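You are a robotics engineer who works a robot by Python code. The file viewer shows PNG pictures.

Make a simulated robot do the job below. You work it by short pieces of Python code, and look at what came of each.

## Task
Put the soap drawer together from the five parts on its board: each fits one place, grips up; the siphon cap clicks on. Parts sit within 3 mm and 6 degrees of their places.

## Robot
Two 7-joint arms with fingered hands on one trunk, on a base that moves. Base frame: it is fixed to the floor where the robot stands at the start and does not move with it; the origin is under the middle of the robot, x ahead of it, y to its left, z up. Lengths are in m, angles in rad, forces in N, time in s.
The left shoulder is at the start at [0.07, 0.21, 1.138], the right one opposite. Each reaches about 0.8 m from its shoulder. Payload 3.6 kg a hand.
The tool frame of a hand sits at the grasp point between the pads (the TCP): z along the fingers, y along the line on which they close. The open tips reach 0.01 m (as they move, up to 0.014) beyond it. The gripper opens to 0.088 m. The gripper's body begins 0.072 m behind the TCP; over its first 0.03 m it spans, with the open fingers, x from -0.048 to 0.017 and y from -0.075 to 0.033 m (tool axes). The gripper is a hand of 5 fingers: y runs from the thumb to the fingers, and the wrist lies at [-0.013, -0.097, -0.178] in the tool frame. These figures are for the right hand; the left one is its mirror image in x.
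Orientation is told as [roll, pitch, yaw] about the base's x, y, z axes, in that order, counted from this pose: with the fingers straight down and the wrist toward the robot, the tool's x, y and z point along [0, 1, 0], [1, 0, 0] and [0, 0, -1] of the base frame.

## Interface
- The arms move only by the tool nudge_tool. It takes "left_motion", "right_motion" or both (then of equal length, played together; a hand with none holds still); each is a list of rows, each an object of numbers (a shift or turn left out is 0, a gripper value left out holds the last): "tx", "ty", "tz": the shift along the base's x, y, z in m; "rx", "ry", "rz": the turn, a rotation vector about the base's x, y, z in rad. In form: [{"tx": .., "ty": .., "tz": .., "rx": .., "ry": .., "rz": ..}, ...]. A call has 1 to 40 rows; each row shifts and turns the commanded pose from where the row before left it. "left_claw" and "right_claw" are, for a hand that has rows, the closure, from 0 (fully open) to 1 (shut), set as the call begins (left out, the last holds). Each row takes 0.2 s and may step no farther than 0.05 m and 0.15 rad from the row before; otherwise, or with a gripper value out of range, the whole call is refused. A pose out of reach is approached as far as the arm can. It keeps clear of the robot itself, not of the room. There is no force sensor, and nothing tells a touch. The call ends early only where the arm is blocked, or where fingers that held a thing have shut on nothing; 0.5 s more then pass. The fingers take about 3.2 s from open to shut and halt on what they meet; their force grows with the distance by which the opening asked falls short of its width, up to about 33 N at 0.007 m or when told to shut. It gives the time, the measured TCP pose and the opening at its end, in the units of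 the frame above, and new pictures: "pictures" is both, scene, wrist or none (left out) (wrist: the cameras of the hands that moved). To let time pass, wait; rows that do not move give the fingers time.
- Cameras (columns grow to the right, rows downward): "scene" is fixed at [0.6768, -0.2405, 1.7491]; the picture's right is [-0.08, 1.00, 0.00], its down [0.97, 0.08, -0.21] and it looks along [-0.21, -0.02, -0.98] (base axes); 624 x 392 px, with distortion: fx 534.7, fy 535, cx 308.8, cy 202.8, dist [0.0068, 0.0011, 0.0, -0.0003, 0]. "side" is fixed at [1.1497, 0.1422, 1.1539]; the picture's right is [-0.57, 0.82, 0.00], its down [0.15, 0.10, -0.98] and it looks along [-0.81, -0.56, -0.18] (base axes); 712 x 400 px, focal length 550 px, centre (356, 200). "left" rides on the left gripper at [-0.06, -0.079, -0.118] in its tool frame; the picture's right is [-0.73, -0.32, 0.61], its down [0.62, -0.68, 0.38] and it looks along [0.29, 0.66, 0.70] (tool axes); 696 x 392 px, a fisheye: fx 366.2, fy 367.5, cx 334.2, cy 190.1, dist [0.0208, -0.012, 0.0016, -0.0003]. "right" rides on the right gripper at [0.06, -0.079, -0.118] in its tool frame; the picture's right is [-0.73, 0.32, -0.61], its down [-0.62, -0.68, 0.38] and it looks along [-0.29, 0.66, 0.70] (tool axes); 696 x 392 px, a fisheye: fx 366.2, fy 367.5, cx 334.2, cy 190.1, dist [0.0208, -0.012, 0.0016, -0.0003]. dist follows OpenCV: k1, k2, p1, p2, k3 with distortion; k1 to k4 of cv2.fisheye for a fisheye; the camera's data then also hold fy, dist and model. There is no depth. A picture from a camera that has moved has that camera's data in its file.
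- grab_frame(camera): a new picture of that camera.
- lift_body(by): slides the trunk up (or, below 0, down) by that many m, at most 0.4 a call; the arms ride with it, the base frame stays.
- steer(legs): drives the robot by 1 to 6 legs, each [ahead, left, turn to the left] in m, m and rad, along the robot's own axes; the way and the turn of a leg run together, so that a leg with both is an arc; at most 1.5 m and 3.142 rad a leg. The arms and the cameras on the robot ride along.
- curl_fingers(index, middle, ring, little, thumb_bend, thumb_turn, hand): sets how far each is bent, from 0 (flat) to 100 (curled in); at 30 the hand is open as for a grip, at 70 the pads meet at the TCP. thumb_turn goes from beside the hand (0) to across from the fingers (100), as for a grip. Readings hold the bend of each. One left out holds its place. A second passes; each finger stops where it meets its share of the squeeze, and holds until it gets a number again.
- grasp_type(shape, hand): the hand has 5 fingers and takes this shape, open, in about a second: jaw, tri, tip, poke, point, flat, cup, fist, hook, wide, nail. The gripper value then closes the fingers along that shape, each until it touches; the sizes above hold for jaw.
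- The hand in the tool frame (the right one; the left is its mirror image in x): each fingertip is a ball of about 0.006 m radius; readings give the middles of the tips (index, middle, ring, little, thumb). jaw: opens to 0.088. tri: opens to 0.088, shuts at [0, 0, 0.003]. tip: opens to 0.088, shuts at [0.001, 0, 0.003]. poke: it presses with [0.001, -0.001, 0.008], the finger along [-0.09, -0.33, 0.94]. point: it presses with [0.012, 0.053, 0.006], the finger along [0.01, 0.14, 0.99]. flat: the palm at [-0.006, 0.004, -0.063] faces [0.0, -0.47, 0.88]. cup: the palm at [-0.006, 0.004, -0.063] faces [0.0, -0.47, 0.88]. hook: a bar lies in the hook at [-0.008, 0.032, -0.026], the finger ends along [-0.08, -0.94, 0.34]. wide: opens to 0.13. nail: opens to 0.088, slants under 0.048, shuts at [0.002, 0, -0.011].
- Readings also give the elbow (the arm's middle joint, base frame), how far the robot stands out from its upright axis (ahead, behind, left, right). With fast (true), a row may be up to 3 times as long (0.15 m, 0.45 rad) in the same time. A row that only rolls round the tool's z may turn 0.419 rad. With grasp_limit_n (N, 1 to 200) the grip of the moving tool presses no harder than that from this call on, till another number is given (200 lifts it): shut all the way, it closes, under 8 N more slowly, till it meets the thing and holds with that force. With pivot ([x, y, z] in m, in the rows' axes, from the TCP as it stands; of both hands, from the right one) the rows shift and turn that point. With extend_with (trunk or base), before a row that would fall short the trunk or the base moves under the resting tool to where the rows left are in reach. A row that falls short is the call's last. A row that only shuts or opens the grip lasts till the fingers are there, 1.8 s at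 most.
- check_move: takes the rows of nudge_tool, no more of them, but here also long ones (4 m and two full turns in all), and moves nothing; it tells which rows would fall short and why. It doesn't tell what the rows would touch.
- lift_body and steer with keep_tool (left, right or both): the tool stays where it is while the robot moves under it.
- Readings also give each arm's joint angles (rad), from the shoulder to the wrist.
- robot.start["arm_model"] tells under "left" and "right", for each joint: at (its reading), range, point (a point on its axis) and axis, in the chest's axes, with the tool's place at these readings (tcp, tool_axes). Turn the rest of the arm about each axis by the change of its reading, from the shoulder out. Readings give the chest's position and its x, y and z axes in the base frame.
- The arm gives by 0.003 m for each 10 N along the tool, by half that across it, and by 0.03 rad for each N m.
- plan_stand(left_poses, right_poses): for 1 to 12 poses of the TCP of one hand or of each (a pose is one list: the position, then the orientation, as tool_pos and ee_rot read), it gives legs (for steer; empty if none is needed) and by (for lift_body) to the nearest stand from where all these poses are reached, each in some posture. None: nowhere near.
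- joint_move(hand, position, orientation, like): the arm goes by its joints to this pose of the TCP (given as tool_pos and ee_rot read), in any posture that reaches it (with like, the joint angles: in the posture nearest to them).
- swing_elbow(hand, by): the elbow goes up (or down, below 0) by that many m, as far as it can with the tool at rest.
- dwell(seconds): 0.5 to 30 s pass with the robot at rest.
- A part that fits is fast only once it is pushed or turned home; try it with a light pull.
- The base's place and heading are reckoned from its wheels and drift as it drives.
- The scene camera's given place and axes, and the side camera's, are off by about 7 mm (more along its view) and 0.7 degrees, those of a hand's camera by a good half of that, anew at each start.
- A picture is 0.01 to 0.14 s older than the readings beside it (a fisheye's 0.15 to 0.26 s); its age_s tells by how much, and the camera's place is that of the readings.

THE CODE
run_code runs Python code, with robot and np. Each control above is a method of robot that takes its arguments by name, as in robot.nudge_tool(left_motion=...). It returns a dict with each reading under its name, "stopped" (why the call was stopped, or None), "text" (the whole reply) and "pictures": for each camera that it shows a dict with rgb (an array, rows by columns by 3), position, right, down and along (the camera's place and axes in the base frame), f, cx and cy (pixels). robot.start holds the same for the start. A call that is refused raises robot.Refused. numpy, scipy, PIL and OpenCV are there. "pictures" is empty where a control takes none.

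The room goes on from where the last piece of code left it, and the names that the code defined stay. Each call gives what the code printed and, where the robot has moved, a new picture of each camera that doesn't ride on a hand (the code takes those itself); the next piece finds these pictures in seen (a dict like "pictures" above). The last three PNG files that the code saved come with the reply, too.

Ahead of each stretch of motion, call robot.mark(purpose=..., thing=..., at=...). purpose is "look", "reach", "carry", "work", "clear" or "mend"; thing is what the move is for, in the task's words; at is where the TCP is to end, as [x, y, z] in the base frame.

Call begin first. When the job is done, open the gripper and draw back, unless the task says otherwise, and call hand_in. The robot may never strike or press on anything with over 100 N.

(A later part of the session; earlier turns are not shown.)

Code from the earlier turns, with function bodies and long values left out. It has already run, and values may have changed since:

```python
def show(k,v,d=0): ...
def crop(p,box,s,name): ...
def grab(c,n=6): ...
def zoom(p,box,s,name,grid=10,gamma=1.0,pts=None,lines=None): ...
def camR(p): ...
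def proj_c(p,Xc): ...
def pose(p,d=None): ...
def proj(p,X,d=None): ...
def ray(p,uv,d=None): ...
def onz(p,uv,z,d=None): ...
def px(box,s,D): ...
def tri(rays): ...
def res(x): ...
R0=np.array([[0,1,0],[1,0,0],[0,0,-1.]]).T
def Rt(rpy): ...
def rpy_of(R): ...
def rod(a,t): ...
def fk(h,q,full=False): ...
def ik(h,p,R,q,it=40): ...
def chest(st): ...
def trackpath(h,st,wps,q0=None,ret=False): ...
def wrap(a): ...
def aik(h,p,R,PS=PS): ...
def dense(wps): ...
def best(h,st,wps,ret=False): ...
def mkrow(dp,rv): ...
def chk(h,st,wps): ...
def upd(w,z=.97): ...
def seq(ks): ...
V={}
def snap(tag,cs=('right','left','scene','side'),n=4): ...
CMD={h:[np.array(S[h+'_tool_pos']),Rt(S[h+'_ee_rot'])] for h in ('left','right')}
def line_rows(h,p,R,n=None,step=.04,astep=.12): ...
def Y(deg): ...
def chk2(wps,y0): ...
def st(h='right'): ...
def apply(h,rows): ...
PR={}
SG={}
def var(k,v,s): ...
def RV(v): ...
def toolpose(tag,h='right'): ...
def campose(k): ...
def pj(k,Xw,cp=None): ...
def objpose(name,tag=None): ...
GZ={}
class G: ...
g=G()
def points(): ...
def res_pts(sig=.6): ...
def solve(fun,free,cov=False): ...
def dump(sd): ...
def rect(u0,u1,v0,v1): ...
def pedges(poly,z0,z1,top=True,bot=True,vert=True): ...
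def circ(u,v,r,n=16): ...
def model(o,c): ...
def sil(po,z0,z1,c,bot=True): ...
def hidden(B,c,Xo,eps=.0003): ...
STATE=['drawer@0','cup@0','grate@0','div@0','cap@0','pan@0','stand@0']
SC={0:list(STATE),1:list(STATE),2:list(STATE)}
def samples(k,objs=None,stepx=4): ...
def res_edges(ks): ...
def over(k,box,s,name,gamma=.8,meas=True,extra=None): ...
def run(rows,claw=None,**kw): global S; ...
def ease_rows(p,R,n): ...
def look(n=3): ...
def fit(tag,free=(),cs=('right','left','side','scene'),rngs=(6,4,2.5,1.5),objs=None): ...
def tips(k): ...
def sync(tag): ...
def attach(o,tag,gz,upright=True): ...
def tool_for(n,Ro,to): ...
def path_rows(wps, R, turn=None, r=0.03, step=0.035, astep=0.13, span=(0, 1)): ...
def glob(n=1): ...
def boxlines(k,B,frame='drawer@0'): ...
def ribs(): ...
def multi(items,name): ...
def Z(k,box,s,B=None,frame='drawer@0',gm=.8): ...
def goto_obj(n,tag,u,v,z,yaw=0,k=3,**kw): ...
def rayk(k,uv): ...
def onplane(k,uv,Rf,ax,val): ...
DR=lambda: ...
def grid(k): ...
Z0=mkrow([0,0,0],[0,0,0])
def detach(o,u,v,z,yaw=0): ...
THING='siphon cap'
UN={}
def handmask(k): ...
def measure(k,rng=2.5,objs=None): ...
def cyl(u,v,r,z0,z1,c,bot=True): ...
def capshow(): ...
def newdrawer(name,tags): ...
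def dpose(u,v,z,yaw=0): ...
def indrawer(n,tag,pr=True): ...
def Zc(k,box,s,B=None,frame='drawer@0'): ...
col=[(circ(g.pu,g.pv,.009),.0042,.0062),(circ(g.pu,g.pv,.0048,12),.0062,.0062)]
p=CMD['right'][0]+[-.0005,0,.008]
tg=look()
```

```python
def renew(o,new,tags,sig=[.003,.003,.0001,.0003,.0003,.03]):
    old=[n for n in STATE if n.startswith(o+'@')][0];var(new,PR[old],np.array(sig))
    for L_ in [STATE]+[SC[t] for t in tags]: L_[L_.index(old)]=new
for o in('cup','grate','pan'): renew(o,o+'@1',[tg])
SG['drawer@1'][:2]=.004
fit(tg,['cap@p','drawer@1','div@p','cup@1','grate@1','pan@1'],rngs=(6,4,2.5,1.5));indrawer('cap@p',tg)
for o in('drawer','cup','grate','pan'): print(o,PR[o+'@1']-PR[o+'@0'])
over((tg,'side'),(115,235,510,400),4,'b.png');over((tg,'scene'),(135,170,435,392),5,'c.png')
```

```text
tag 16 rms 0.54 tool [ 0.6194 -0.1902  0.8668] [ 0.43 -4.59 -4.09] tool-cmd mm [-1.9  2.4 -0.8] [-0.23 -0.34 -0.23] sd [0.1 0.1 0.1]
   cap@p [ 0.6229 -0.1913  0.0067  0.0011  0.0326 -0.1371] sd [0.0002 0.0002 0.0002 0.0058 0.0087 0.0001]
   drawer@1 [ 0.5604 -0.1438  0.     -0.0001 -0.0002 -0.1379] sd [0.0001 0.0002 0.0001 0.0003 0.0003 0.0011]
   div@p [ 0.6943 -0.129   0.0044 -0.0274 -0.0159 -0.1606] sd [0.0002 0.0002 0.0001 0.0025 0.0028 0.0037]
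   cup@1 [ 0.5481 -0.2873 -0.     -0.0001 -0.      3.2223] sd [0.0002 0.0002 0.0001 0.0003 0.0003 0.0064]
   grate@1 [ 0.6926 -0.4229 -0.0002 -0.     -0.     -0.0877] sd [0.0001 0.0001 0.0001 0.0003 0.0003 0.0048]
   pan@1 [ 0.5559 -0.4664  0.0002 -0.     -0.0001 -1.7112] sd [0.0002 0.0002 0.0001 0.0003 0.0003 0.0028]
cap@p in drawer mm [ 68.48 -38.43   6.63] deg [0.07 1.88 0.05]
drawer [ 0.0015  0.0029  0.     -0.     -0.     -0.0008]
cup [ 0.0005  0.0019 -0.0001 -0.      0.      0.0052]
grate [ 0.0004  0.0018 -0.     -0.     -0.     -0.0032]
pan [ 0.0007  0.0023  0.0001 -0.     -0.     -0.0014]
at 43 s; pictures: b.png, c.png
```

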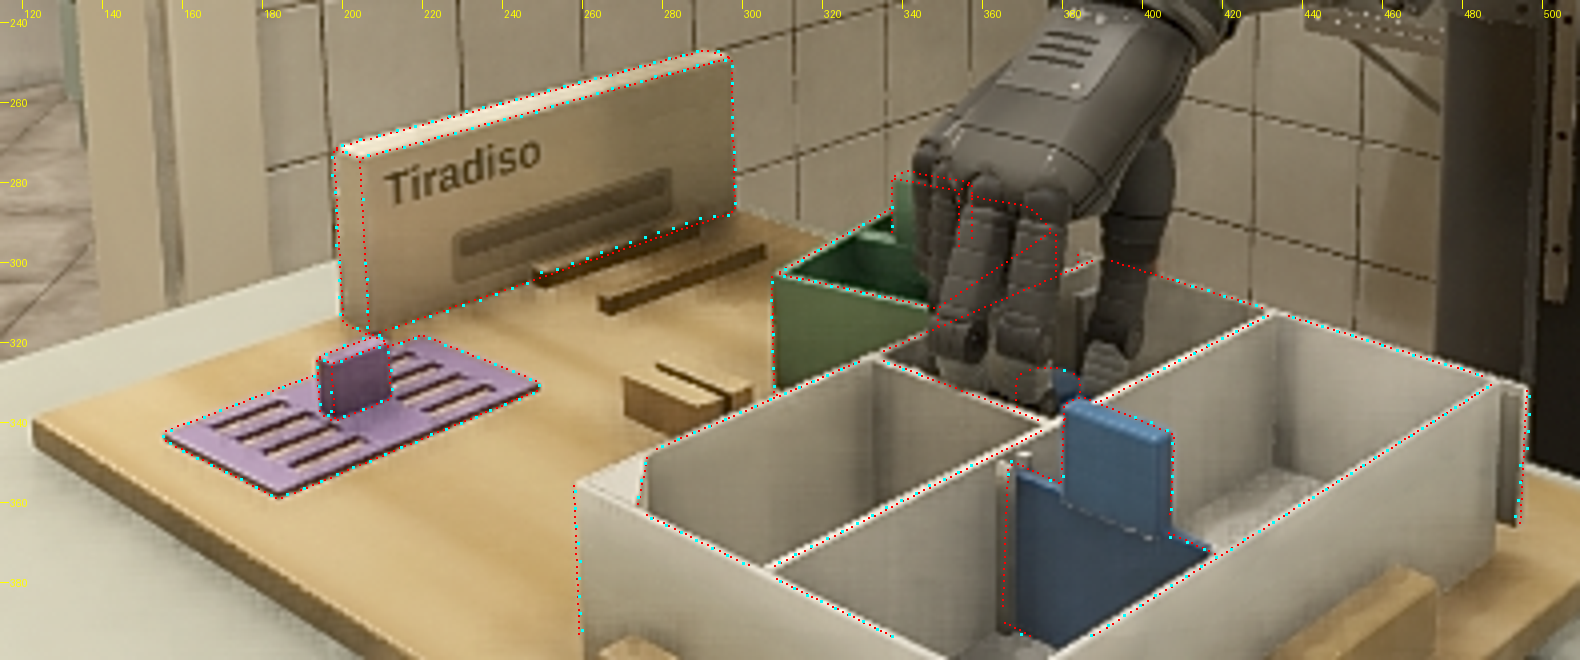

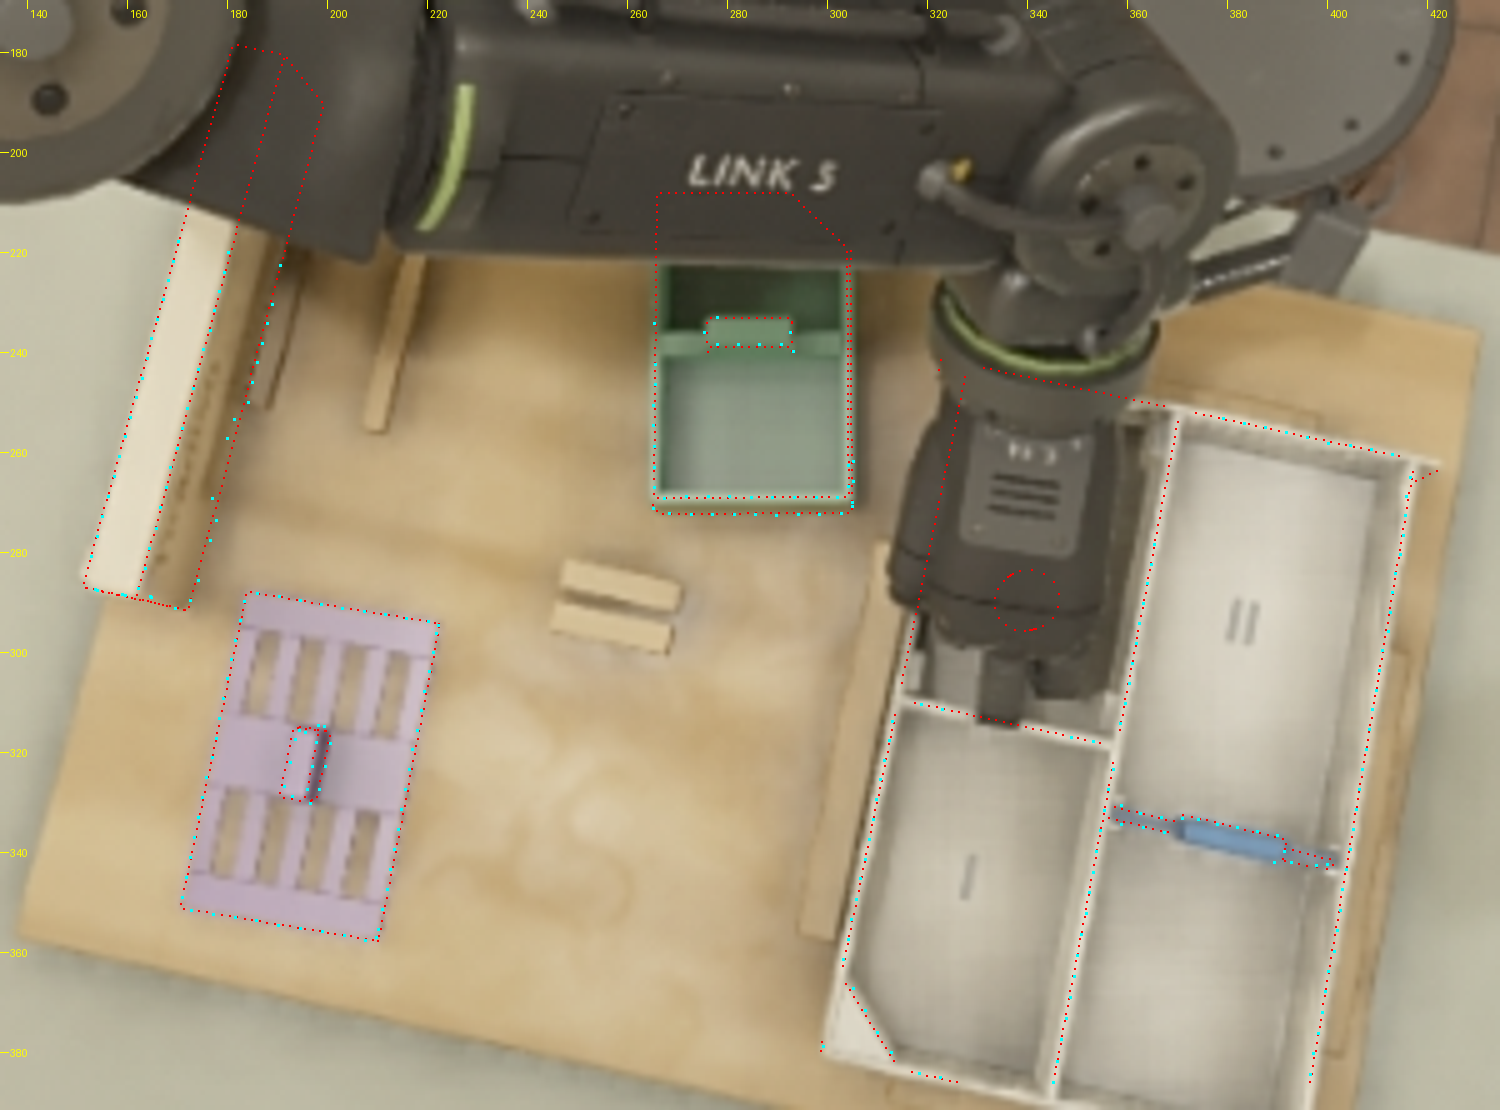

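```python
robot.mark(purpose='work',thing=THING,at=(CMD['right'][0]+[.001,0,.0035]).tolist())
run([mkrow([.001,0,0],[0,0,0])]+[Z0]*9,claw=1.0,grasp_limit_n=4)
tg=look();fit(tg,['cap@p','drawer@1','div@p']);indrawer('cap@p',tg);tA=tg
run([mkrow([0,0,z],[0,0,0]) for z in (.001,.0015,.001)])
tg=look()
var('drawer@t',PR['drawer@1'],np.array([.002,.002,.003,.03,.03,.02]));SC[tg][0]='drawer@t'
sv=PR['div@p'].copy();fit(tg,['cap@p','drawer@t','div@p']);indrawer('cap@p',tg);capshow();PR['div@p']=sv
multi([Zc((tA,'right'),(255,205,375,305),6),Zc((tg,'right'),(255,205,375,305),6)],'b.png')
```

```text
t 45.9 None pos [0.6225, -0.1916, 0.8684] rot [ 0.52 -4.53 -4.13] open 0.0122 q [1.134, 0.527, -2.042, 1.803, 0.223, -1.309, 2.084] chest [0.1525, -0.1597, 1.3277]
   cmd [ 0.6224 -0.1927  0.8676] [ 0.64 -4.23 -3.88] tips [[0.0068, 0.013, 0.0042], [-0.0067, 0.0126, 0.0033], [0.0, -0.0139, 0.0029]]
tag 17 rms 0.53 tool [ 0.6226 -0.1915  0.8665] [ 0.54 -4.56 -4.19] tool-cmd mm [ 0.2  1.2 -1.1] [-0.12 -0.32 -0.32] sd [0.1 0.1 0.1]
   cap@p [ 0.622  -0.191   0.0068 -0.0034  0.0321 -0.1371] sd [0.0002 0.0002 0.0002 0.0057 0.0072 0.0001]
   drawer@1 [ 0.5597 -0.1436  0.     -0.     -0.0002 -0.1393] sd [0.0001 0.0002 0.0001 0.0003 0.0003 0.0011]
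   div@p [ 0.6936 -0.1288  0.0044 -0.0235 -0.0152 -0.162 ] sd [0.0002 0.0001 0.0001 0.0025 0.0027 0.0036]
cap@p in drawer mm [ 68.36 -38.29   6.75] deg [-0.19  1.86  0.12]
t 46.9 None pos [0.6218, -0.1906, 0.8719] rot [ 0.52 -4.53 -4.13] open 0.0126 q [1.14, 0.532, -2.04, 1.815, 0.227, -1.314, 2.079] chest [0.1528, -0.1597, 1.3277]
   cmd [ 0.6224 -0.1927  0.8711] [ 0.64 -4.23 -3.88] tips [[0.0072, 0.0123, 0.0028], [-0.0071, 0.0119, 0.0032], [0.0, -0.0139, 0.0029]]
tag 18 rms 0.53 tool [ 0.6227 -0.1918  0.8694] [ 0.36 -4.51 -4.15] tool-cmd mm [ 0.3  0.9 -1.7] [-0.29 -0.26 -0.29] sd [0.1 0.1 0.2]
   cap@p [ 0.6216 -0.1917  0.0096 -0.0215  0.0364 -0.1371] sd [0.0002 0.0002 0.0002 0.005  0.007  0.0001]
   drawer@t [ 0.5593 -0.1448  0.0019 -0.0213  0.     -0.1354] sd [0.0001 0.0002 0.0001 0.0013 0.0009 0.0011]
   div@p [ 0.6934 -0.1293  0.0054 -0.0424 -0.0161 -0.1573] sd [0.0002 0.0002 0.0001 0.0024 0.0026 0.0034]
cap@p in drawer mm [ 68.08 -38.12   6.88] deg [-0.01  2.09 -0.08]
at 47 s; pictures: scene, side, a.png, b.png
```

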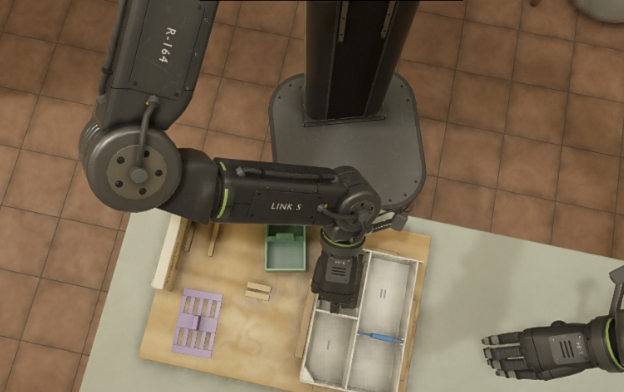

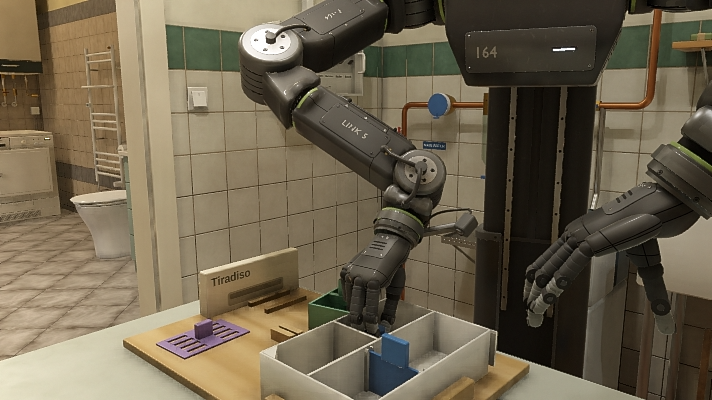

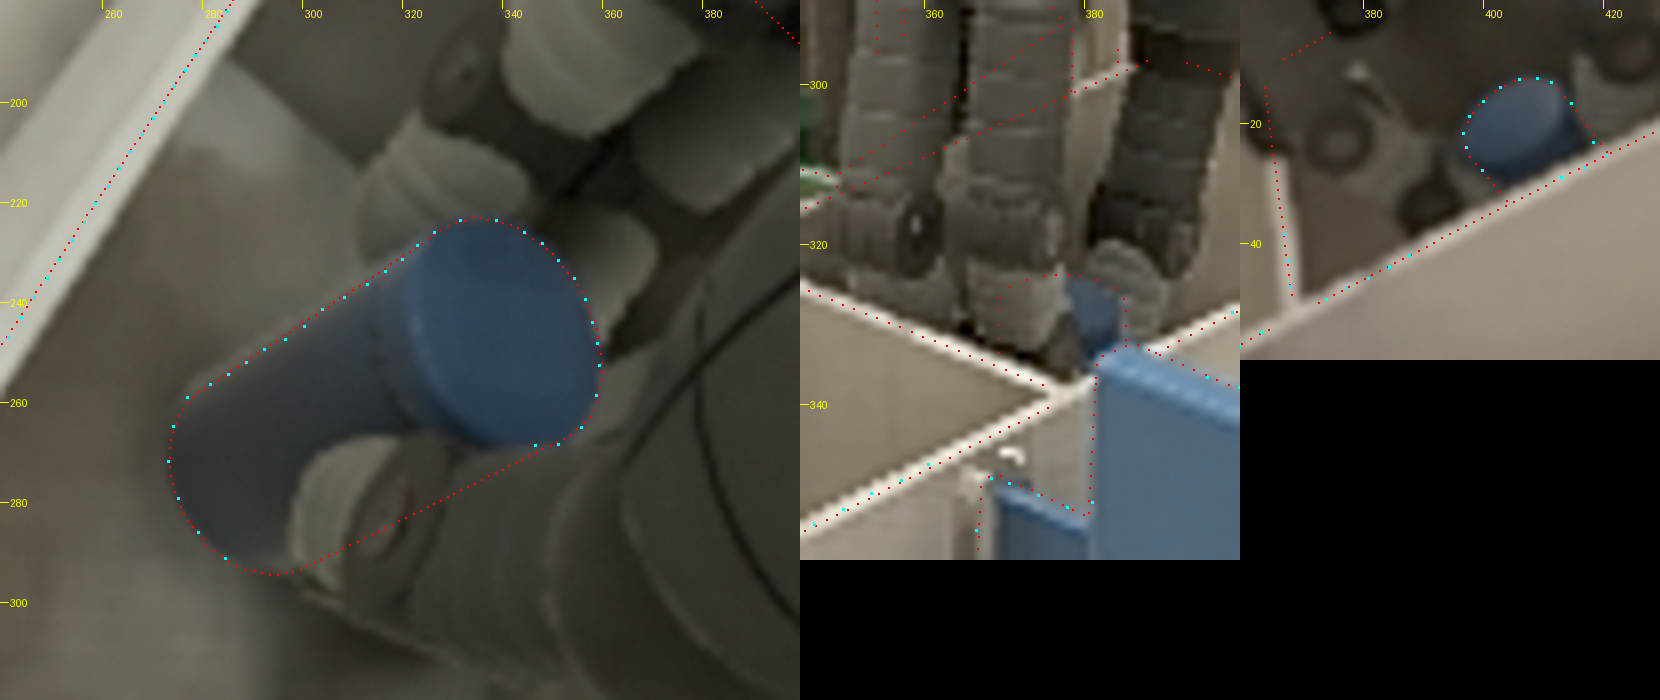

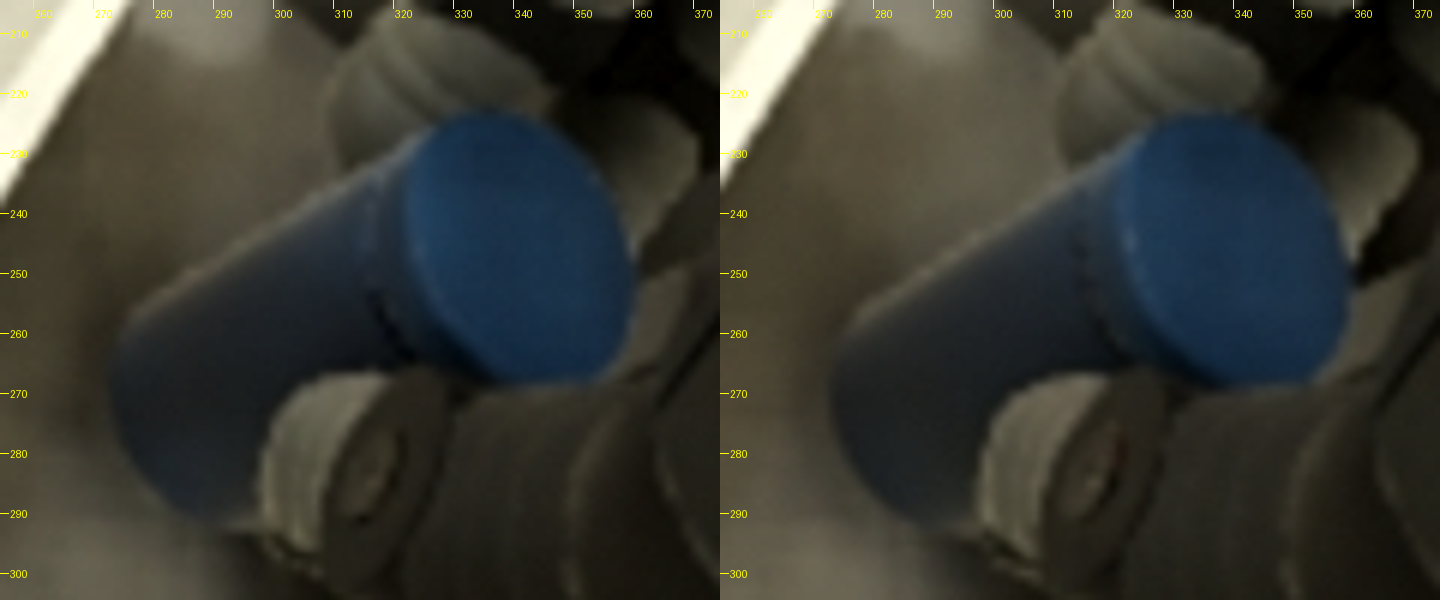

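```python
p0=CMD['right'][0].copy()
robot.mark(purpose='clear',thing=THING,at=[p0[0],p0[1],.93])
run([mkrow([0,0,-.0018],[0,0,0])]*2)
run([Z0],claw=.745)
THING='purple grate';Rg,tg_=objpose('grate@1');p=tg_+[0,0,.04];yg=np.degrees(PR['grate@1'][5])+90
rows=path_rows([[p0[0]-.001,p0[1],.945],[p[0],p[1],.935],p],Y(yg),r=.035,span=(.14,.9));print(len(rows),robot.check_move(right_motion=rows)['text'])
```

```text
t 47.7 None pos [0.6226, -0.1914, 0.8669] rot [ 0.52 -4.53 -4.13] open 0.0126 q [1.133, 0.529, -2.039, 1.805, 0.222, -1.309, 2.08] chest [0.1528, -0.1597, 1.3277]
   cmd [ 0.6224 -0.1927  0.8675] [ 0.64 -4.23 -3.88] tips [[0.0066, 0.0113, 0.0029], [-0.0071, 0.0119, 0.0032], [0.0, -0.0139, 0.0029]]
t 49.0 None pos [0.6222, -0.1912, 0.867] rot [ 0.52 -4.64 -4.13] open 0.021 q [1.133, 0.529, -2.039, 1.805, 0.222, -1.311, 2.082] chest [0.1524, -0.1597, 1.3277]
   cmd [ 0.6224 -0.1927  0.8675] [ 0.64 -4.23 -3.88] tips [[0.0072, 0.0165, 0.0041], [-0.0073, 0.0175, 0.0035], [-0.0007, -0.0181, 0.0035]]
23 every row is in reach
right fingertips at the last pose, as now bent (base frame): [[0.687, -0.405, 0.869], [0.702, -0.406, 0.87], [0.713, -0.431, 0.922], [0.722, -0.432, 0.927], [0.692, -0.44, 0.87]]
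at 49 s; pictures: scene, side
```

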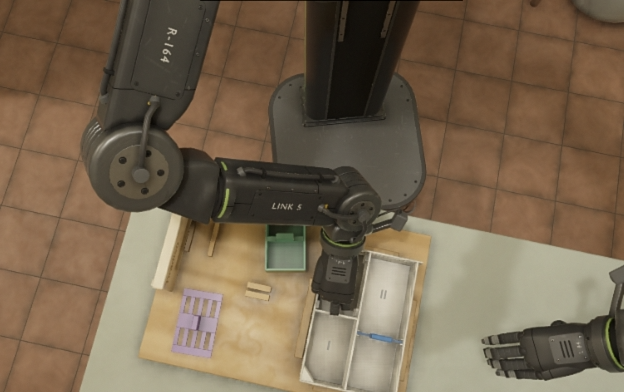

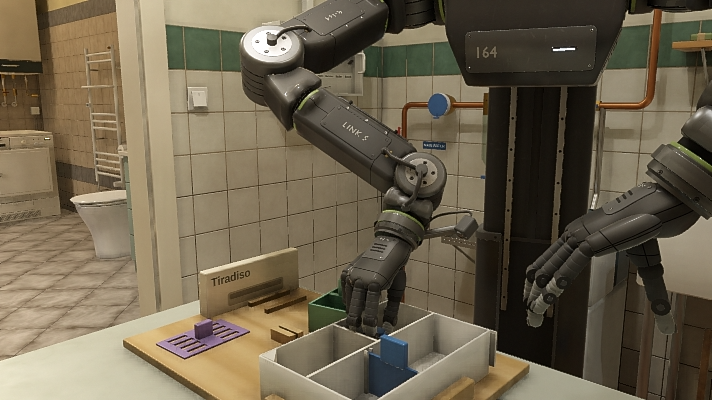

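```python
robot.mark(purpose='reach',thing=THING,at=p.tolist())
run(rows)
tg=look();fit(tg,['cap@p','drawer@1','div@p','cup@1','grate@1','pan@1']);indrawer('cap@p',tg)
over((tg,'right'),(0,0,696,392),2.2,'a.png',.7);over((tg,'scene'),(135,170,435,392),4,'c.png')
```

```text
t 55.4 None pos [0.6906, -0.4212, 0.8733] rot [-0.06 -0.34 84.68] open 0.0212 q [0.504, 0.826, -0.625, 1.082, 1.667, -1.19, -1.525] chest [0.1528, -0.1602, 1.3268]
   cmd [ 0.6926 -0.4229  0.8719] [ 0.    0.   84.98] tips [[0.0072, 0.0165, 0.0041], [-0.0073, 0.0175, 0.0035], [-0.0007, -0.0181, 0.0035]]
tag 19 rms 0.51 tool [ 0.6918 -0.42    0.8724] [-0.26 -0.53 84.77] tool-cmd mm [-0.7  2.9  0.5] [ 0.5  -0.31 -0.21] sd [0.1 0.1 0.1]
   cap@p [ 0.6223 -0.1906  0.0072  0.0145  0.0512 -0.1371] sd [0.0003 0.0003 0.0002 0.0108 0.0101 0.0001]
   drawer@1 [ 0.5602 -0.144  -0.0001  0.0002 -0.0002 -0.1385] sd [0.0001 0.0001 0.0001 0.0003 0.0003 0.0011]
   div@p [ 0.6943 -0.1276  0.0047 -0.001  -0.0159 -0.1396] sd [0.0002 0.0003 0.0002 0.005  0.0039 0.0044]
   cup@1 [ 0.5481 -0.2871  0.0001 -0.0001 -0.      3.2257] sd [0.0001 0.0001 0.0001 0.0003 0.0003 0.0033]
   grate@1 [ 0.6925 -0.4229 -0.0002 -0.0001 -0.0001 -0.0874] sd [0.0001 0.0001 0.0001 0.0003 0.0003 0.0019]
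   pan@1 [ 0.5561 -0.4664  0.0002 -0.     -0.0001 -1.7108] sd [0.0001 0.0001 0.0001 0.0003 0.0003 0.0014]
cap@p in drawer mm [ 67.92 -37.61   7.31] deg [0.82 2.95 0.1 ]
at 55 s; pictures: scene, side, a.png, c.png
```

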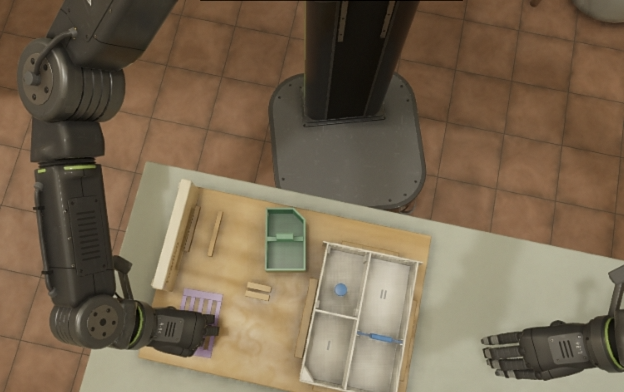

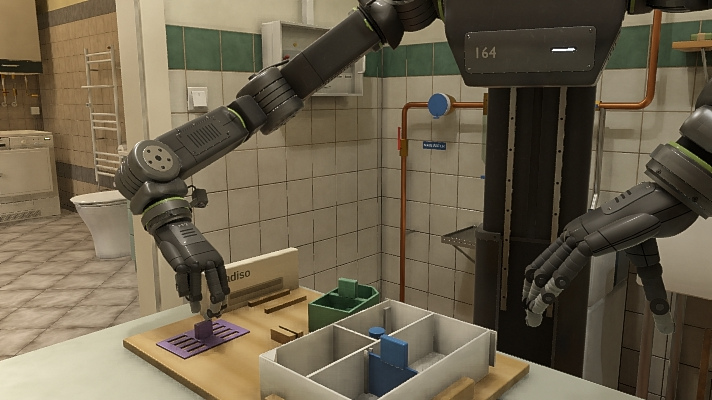

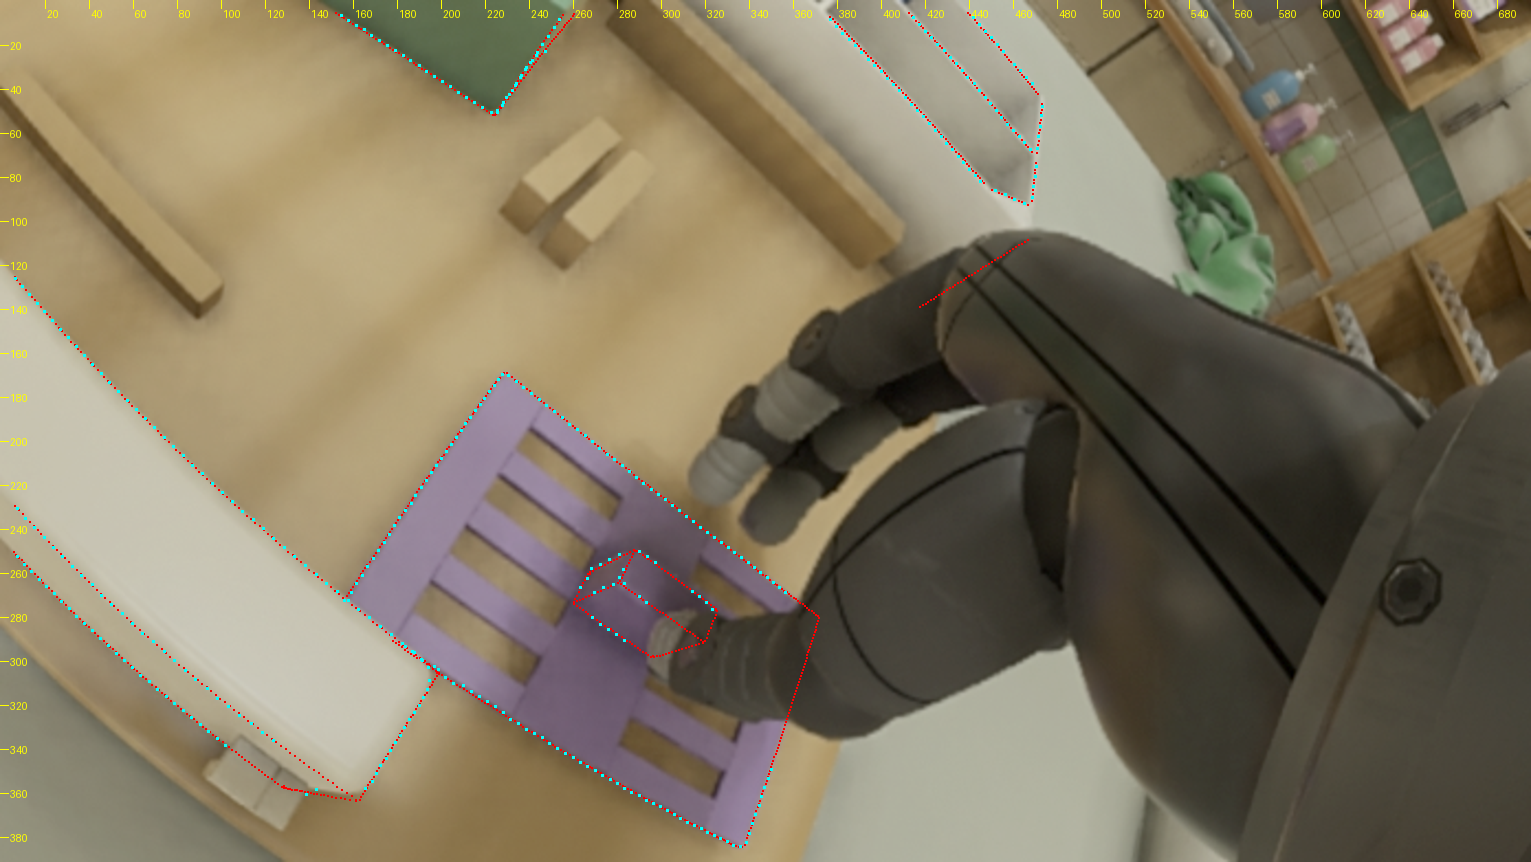

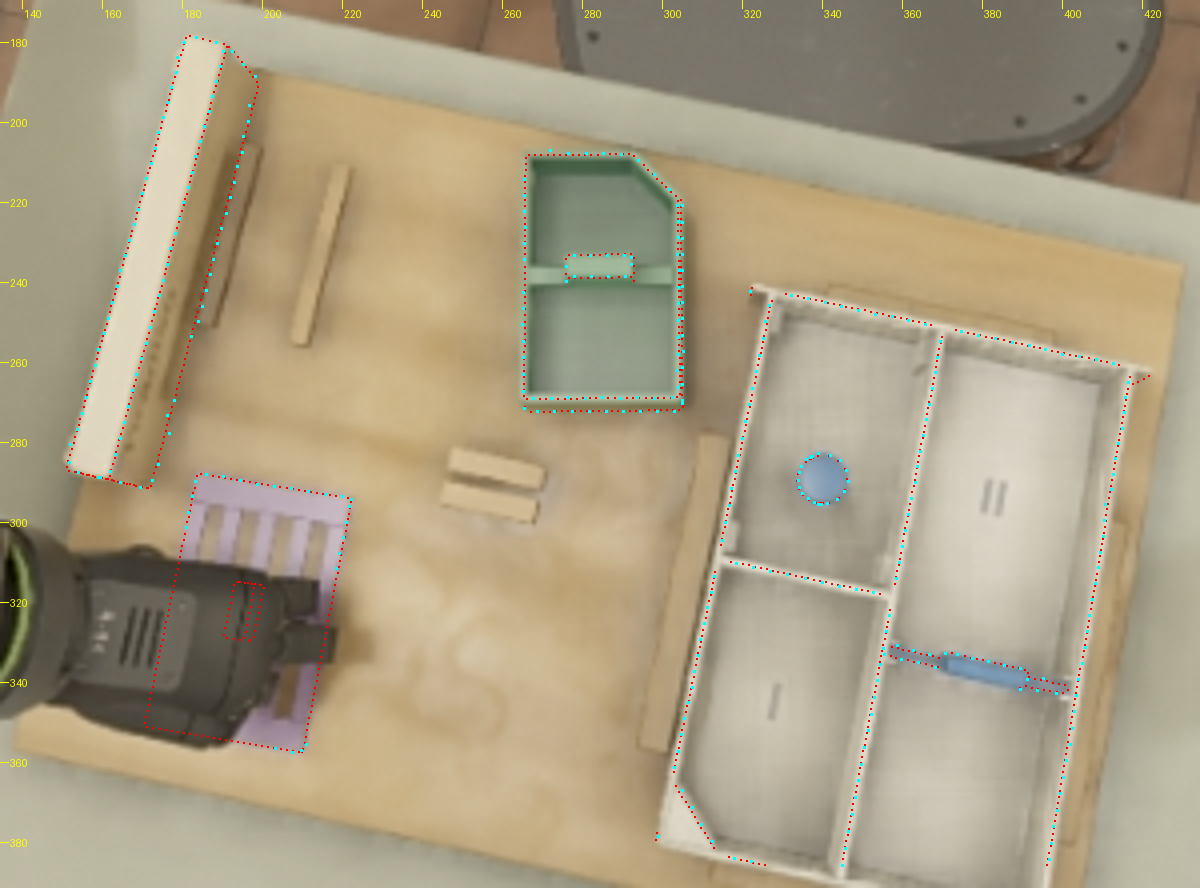

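```python
def attach(o,tag,gz):
    old=[n for n in STATE if n.startswith(o+'@')][0]
    R,t=objpose(old);Rr,tt=CMD['right'][1],CMD['right'][0];Rh=Rr@R0.T;n=o+'@h';GZ[n]=gz
    Rl=Rh.T@R;p=Rh.T@(t+R@[0,0,gz]-tt)
    var(n,np.r_[p,0,0,np.arctan2(Rl[1,0],Rl[0,0])],np.array([.002,.002,.002,.06,.06,.06]))
    STATE[STATE.index(old)]=n
sync(tg);p=objpose('grate@1')[1]+[.0003,0,.0178]
robot.mark(purpose='reach',thing=THING,at=p.tolist())
run(ease_rows(p,Y(yg),4))
tg=look();fit(tg,cs=('right',));sync(tg);err=p-CMD['right'][0];print(err)
if np.abs(err).max()<.003:
    run([mkrow(err*.6*(np.abs(err)>.0008),[0,0,0])]+[Z0]*8,claw=1.0,grasp_limit_n=10)
    attach('grate',tg,.015)
    tg=look();fit(tg,['grate@h'],cs=('right','side','scene'),rngs=(8,6,4,2.5,1.5))
multi([lambda n:over((tg,'right'),(150,130,430,392),3.2,n,.7),lambda n:over((tg,'side'),(150,290,260,370),6,n,.7)],'a.png')
```

```text
t 56.6 None pos [0.695, -0.425, 0.8497] rot [ 0.52  0.11 85.08] open 0.0212 q [0.538, 0.761, -0.637, 0.941, 1.653, -1.199, -1.616] chest [0.1529, -0.1601, 1.3268]
   cmd [ 0.6928 -0.4229  0.8497] [ 0.    0.   84.98] tips [[0.0072, 0.0165, 0.0041], [-0.0073, 0.0175, 0.0035], [-0.0007, -0.0181, 0.0035]]
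tag 20 rms 0.62 tool [ 0.6941 -0.423   0.8489] [ 0.27 -0.06 85.27] tool-cmd mm [ 1.3 -0.1 -0.8] [0.08 0.26 0.3 ] sd [0.  0.  0.1]
[-0.0013  0.0001  0.0008]
t 59.3 None pos [0.6946, -0.4238, 0.8505] rot [ 0.52  0.17 85.08] open 0.0034 q [0.534, 0.763, -0.637, 0.944, 1.653, -1.199, -1.614] chest [0.1528, -0.1602, 1.3268]
   cmd [ 0.6933 -0.423   0.8493] [ 0.27 -0.06 85.27] tips [[0.0067, 0.008, 0.0038], [-0.0069, 0.0091, 0.0032], [0.0002, -0.0102, 0.0035]]
tag 21 rms 0.55 tool [ 0.6936 -0.4241  0.848 ] [ 0.19  0.07 85.22] tool-cmd mm [ 0.3 -1.1 -1.3] [-0.13 -0.06 -0.05] sd [0.1 0.1 0.1]
   grate@h [-0.001   0.0009 -0.001  -0.0119 -0.0066 -1.5295] sd [0.0001 0.0001 0.0001 0.003  0.0027 0.0019]
at 59 s; pictures: scene, side, a.png
```

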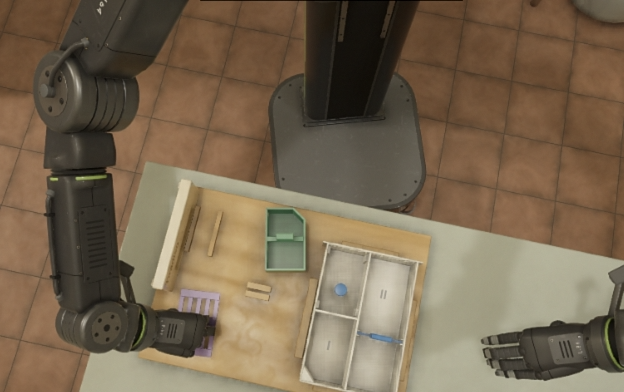

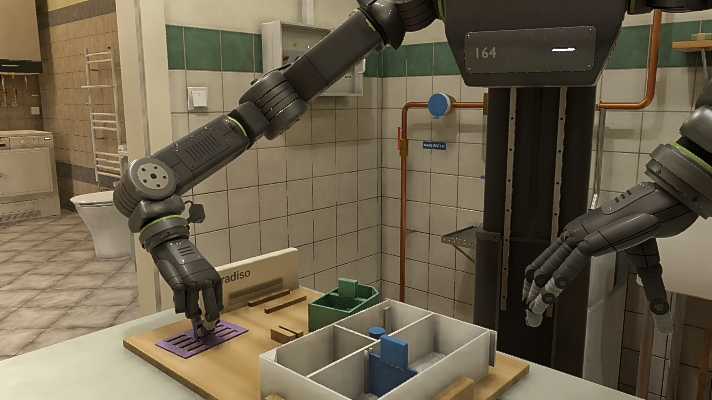

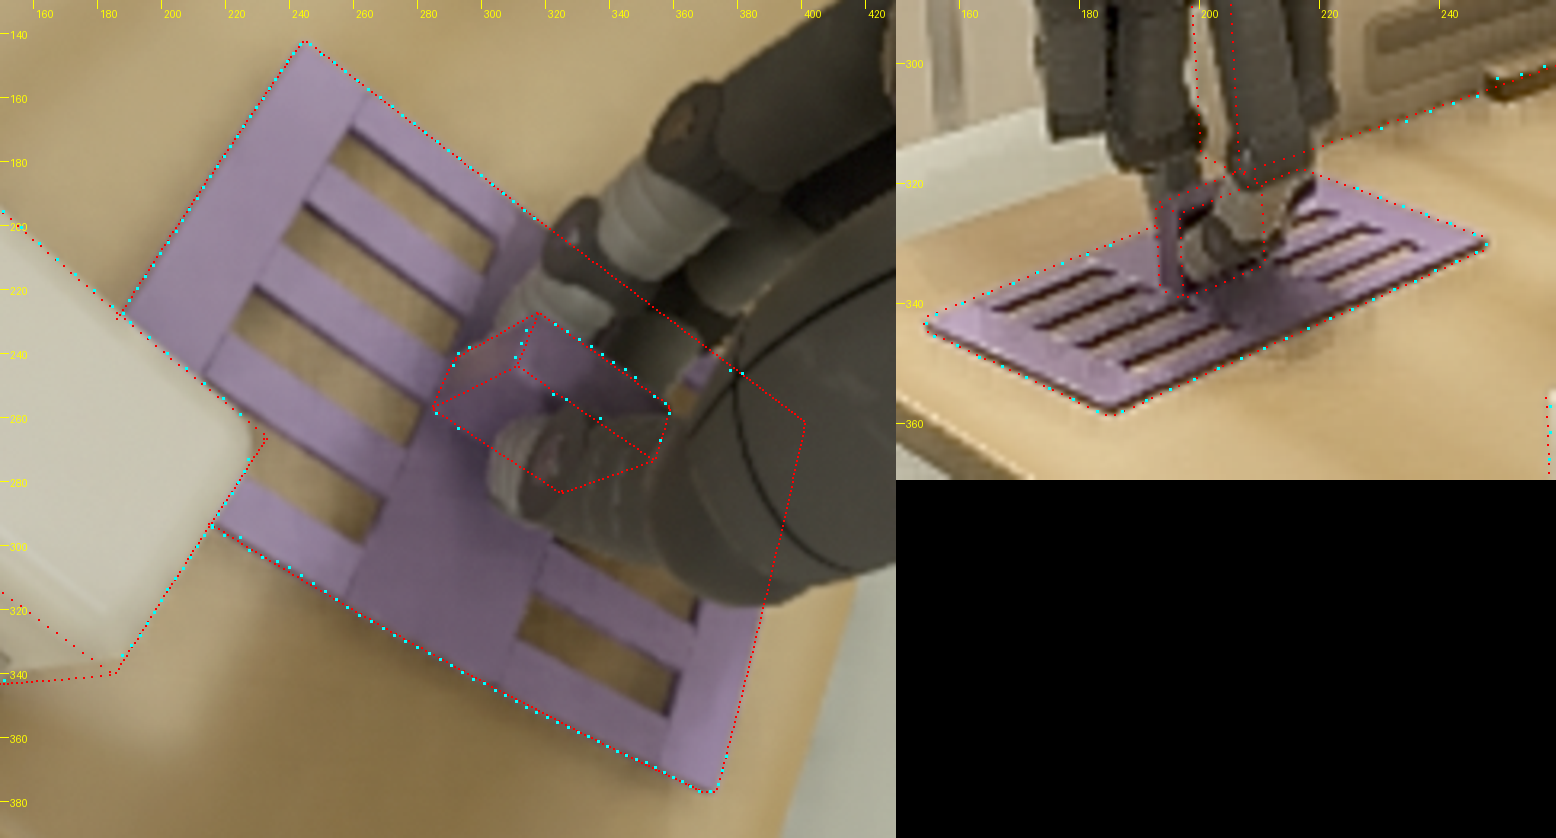

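```python
uG=(g.t+g.uc-g.t/2)/2;vG=(-g.W/2+g.t+g.vm-g.t/2)/2
p,R=tool_for('grate@h',*dpose(uG,vG,g.H+.007));p0=CMD['right'][0].copy()
robot.mark(purpose='carry',thing=THING,at=p.tolist())
run(path_rows([[p0[0],p0[1],.938],[p[0],p[1],.938],p],R,r=.04))
tg=look();fit(tg,['grate@h'],rngs=(8,6,4,2.5,1.5));indrawer('grate@h',tg);print(uG,vG,g.H)
def gshow(): multi([lambda n:over((tg,'right'),(150,110,430,392),3.4,n,.7),lambda n:over((tg,'side'),(320,270,445,350),5,n,.7)],'a.png')
gshow()
```

```text
t 62.9 None pos [0.6119, -0.1925, 0.9114] rot [ 0.11 -0.34 79.47] open 0.0044 q [0.454, 0.684, -0.829, 1.751, 1.121, -1.004, -0.572] chest [0.1526, -0.1595, 1.3266]
   cmd [ 0.6108 -0.189   0.9096] [ 0.39 -0.67 79.69] tips [[0.0067, 0.008, 0.0038], [-0.0069, 0.0091, 0.0032], [0.0, -0.0095, 0.0024]]
tag 22 rms 0.55 tool [ 0.6115 -0.1905  0.9108] [ 0.18 -0.33 79.6 ] tool-cmd mm [ 0.7 -1.5  1.1] [-0.38 -0.15 -0.09] sd [0.1 0.1 0.1]
   grate@h [-0.0012  0.001  -0.0008 -0.0545 -0.016  -1.5231] sd [0.0001 0.0001 0.0001 0.0028 0.0029 0.0017]
grate@h in drawer mm [ 56.37 -40.79  62.93] deg [-2.8  -0.74  0.29]
0.05533380173772054 -0.038423115271161545 0.0546323935664688
at 63 s; pictures: scene, side, a.png
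```

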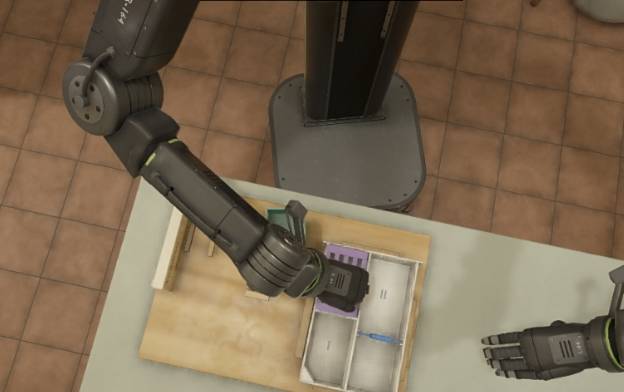

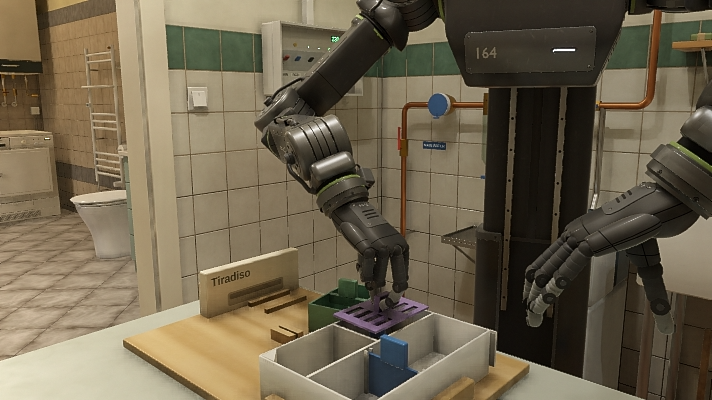

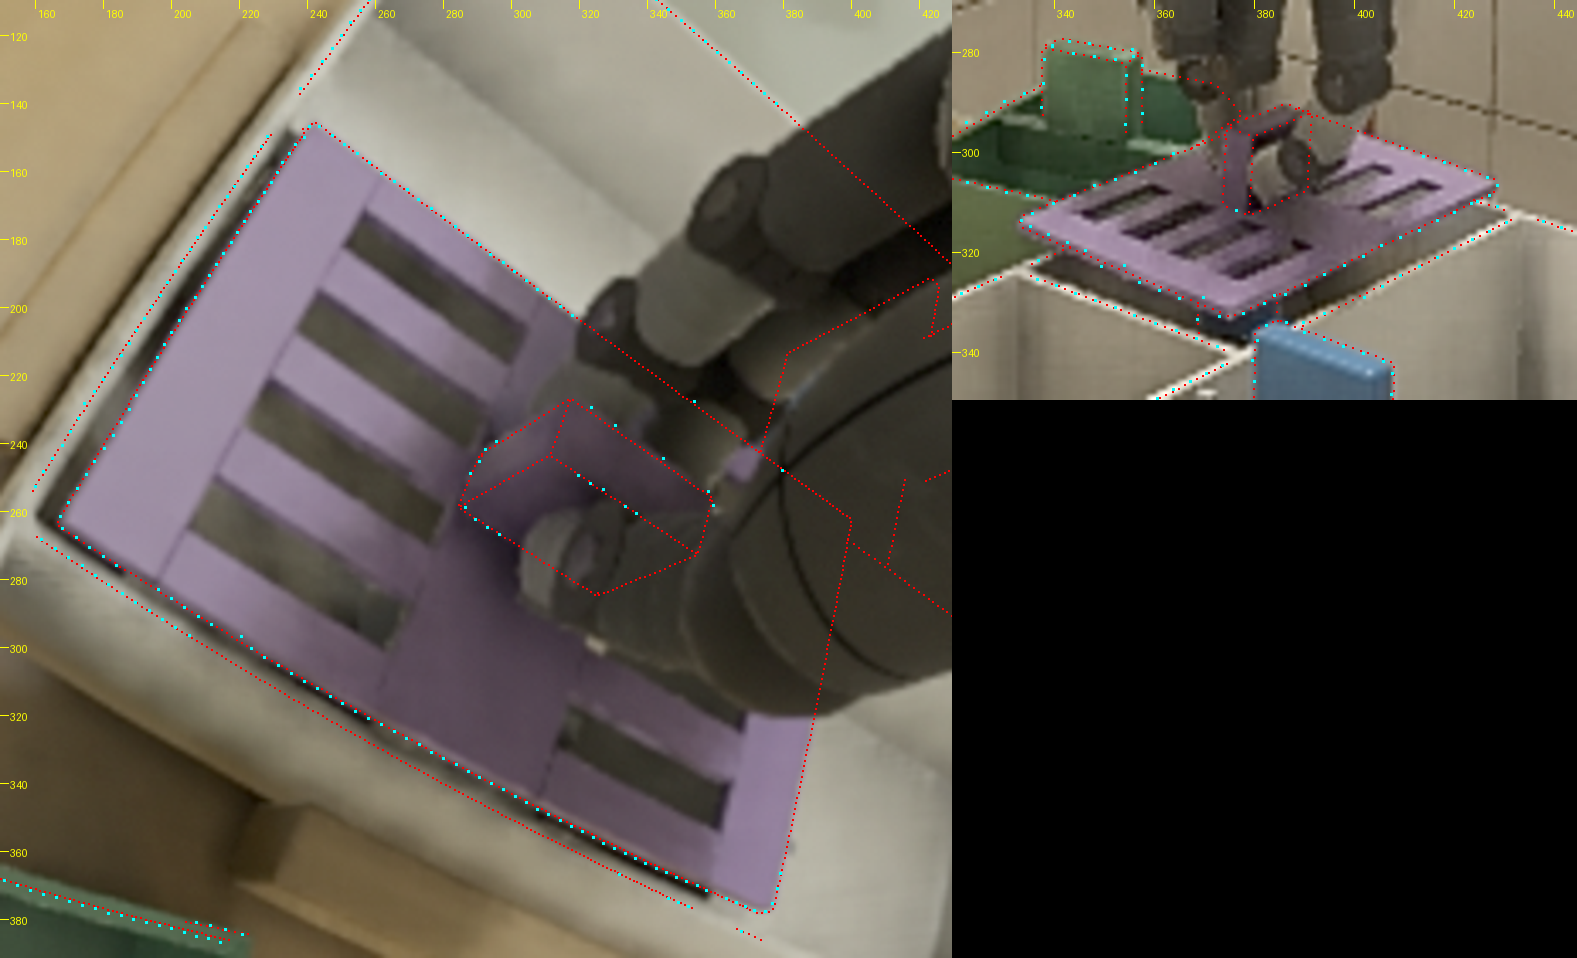

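```python
goto_obj('grate@h',tg,uG+.0002,vG-.0004,g.H+.0022,k=3)
tg=look();fit(tg,['grate@h']);p_,e_=indrawer('grate@h',tg);print(uG,vG,g.H);gshow()
```

```text
move mm [-0.4  1.3 -6. ] [ 2.87  0.36 -0.27]
t 63.8 None pos [0.6108, -0.1898, 0.9065] rot [ 1.09 -3.04 79.13] open 0.0044 q [0.426, 0.686, -0.813, 1.73, 1.169, -0.955, -0.621] chest [0.1526, -0.1595, 1.3266]
   cmd [ 0.611  -0.1892  0.9047] [ 1.05 -3.09 79.3 ] tips [[0.0067, 0.008, 0.0038], [-0.0069, 0.0091, 0.0032], [0.0, -0.0095, 0.0024]]
tag 23 rms 0.62 tool [ 0.6106 -0.1895  0.9043] [ 1.29 -2.93 79.3 ] tool-cmd mm [-0.4 -0.3 -0.4] [-0.11  0.26  0.01] sd [0.1 0.1 0.1]
   grate@h [-0.0008  0.0006 -0.0012 -0.0709 -0.0007 -1.523 ] sd [0.0001 0.0001 0.0001 0.003  0.0029 0.0018]
grate@h in drawer mm [ 55.24 -39.09  56.09] deg [-1.09  1.11  0.03]
0.05533380173772054 -0.038423115271161545 0.0546323935664688
at 64 s; pictures: scene, side, a.png
```

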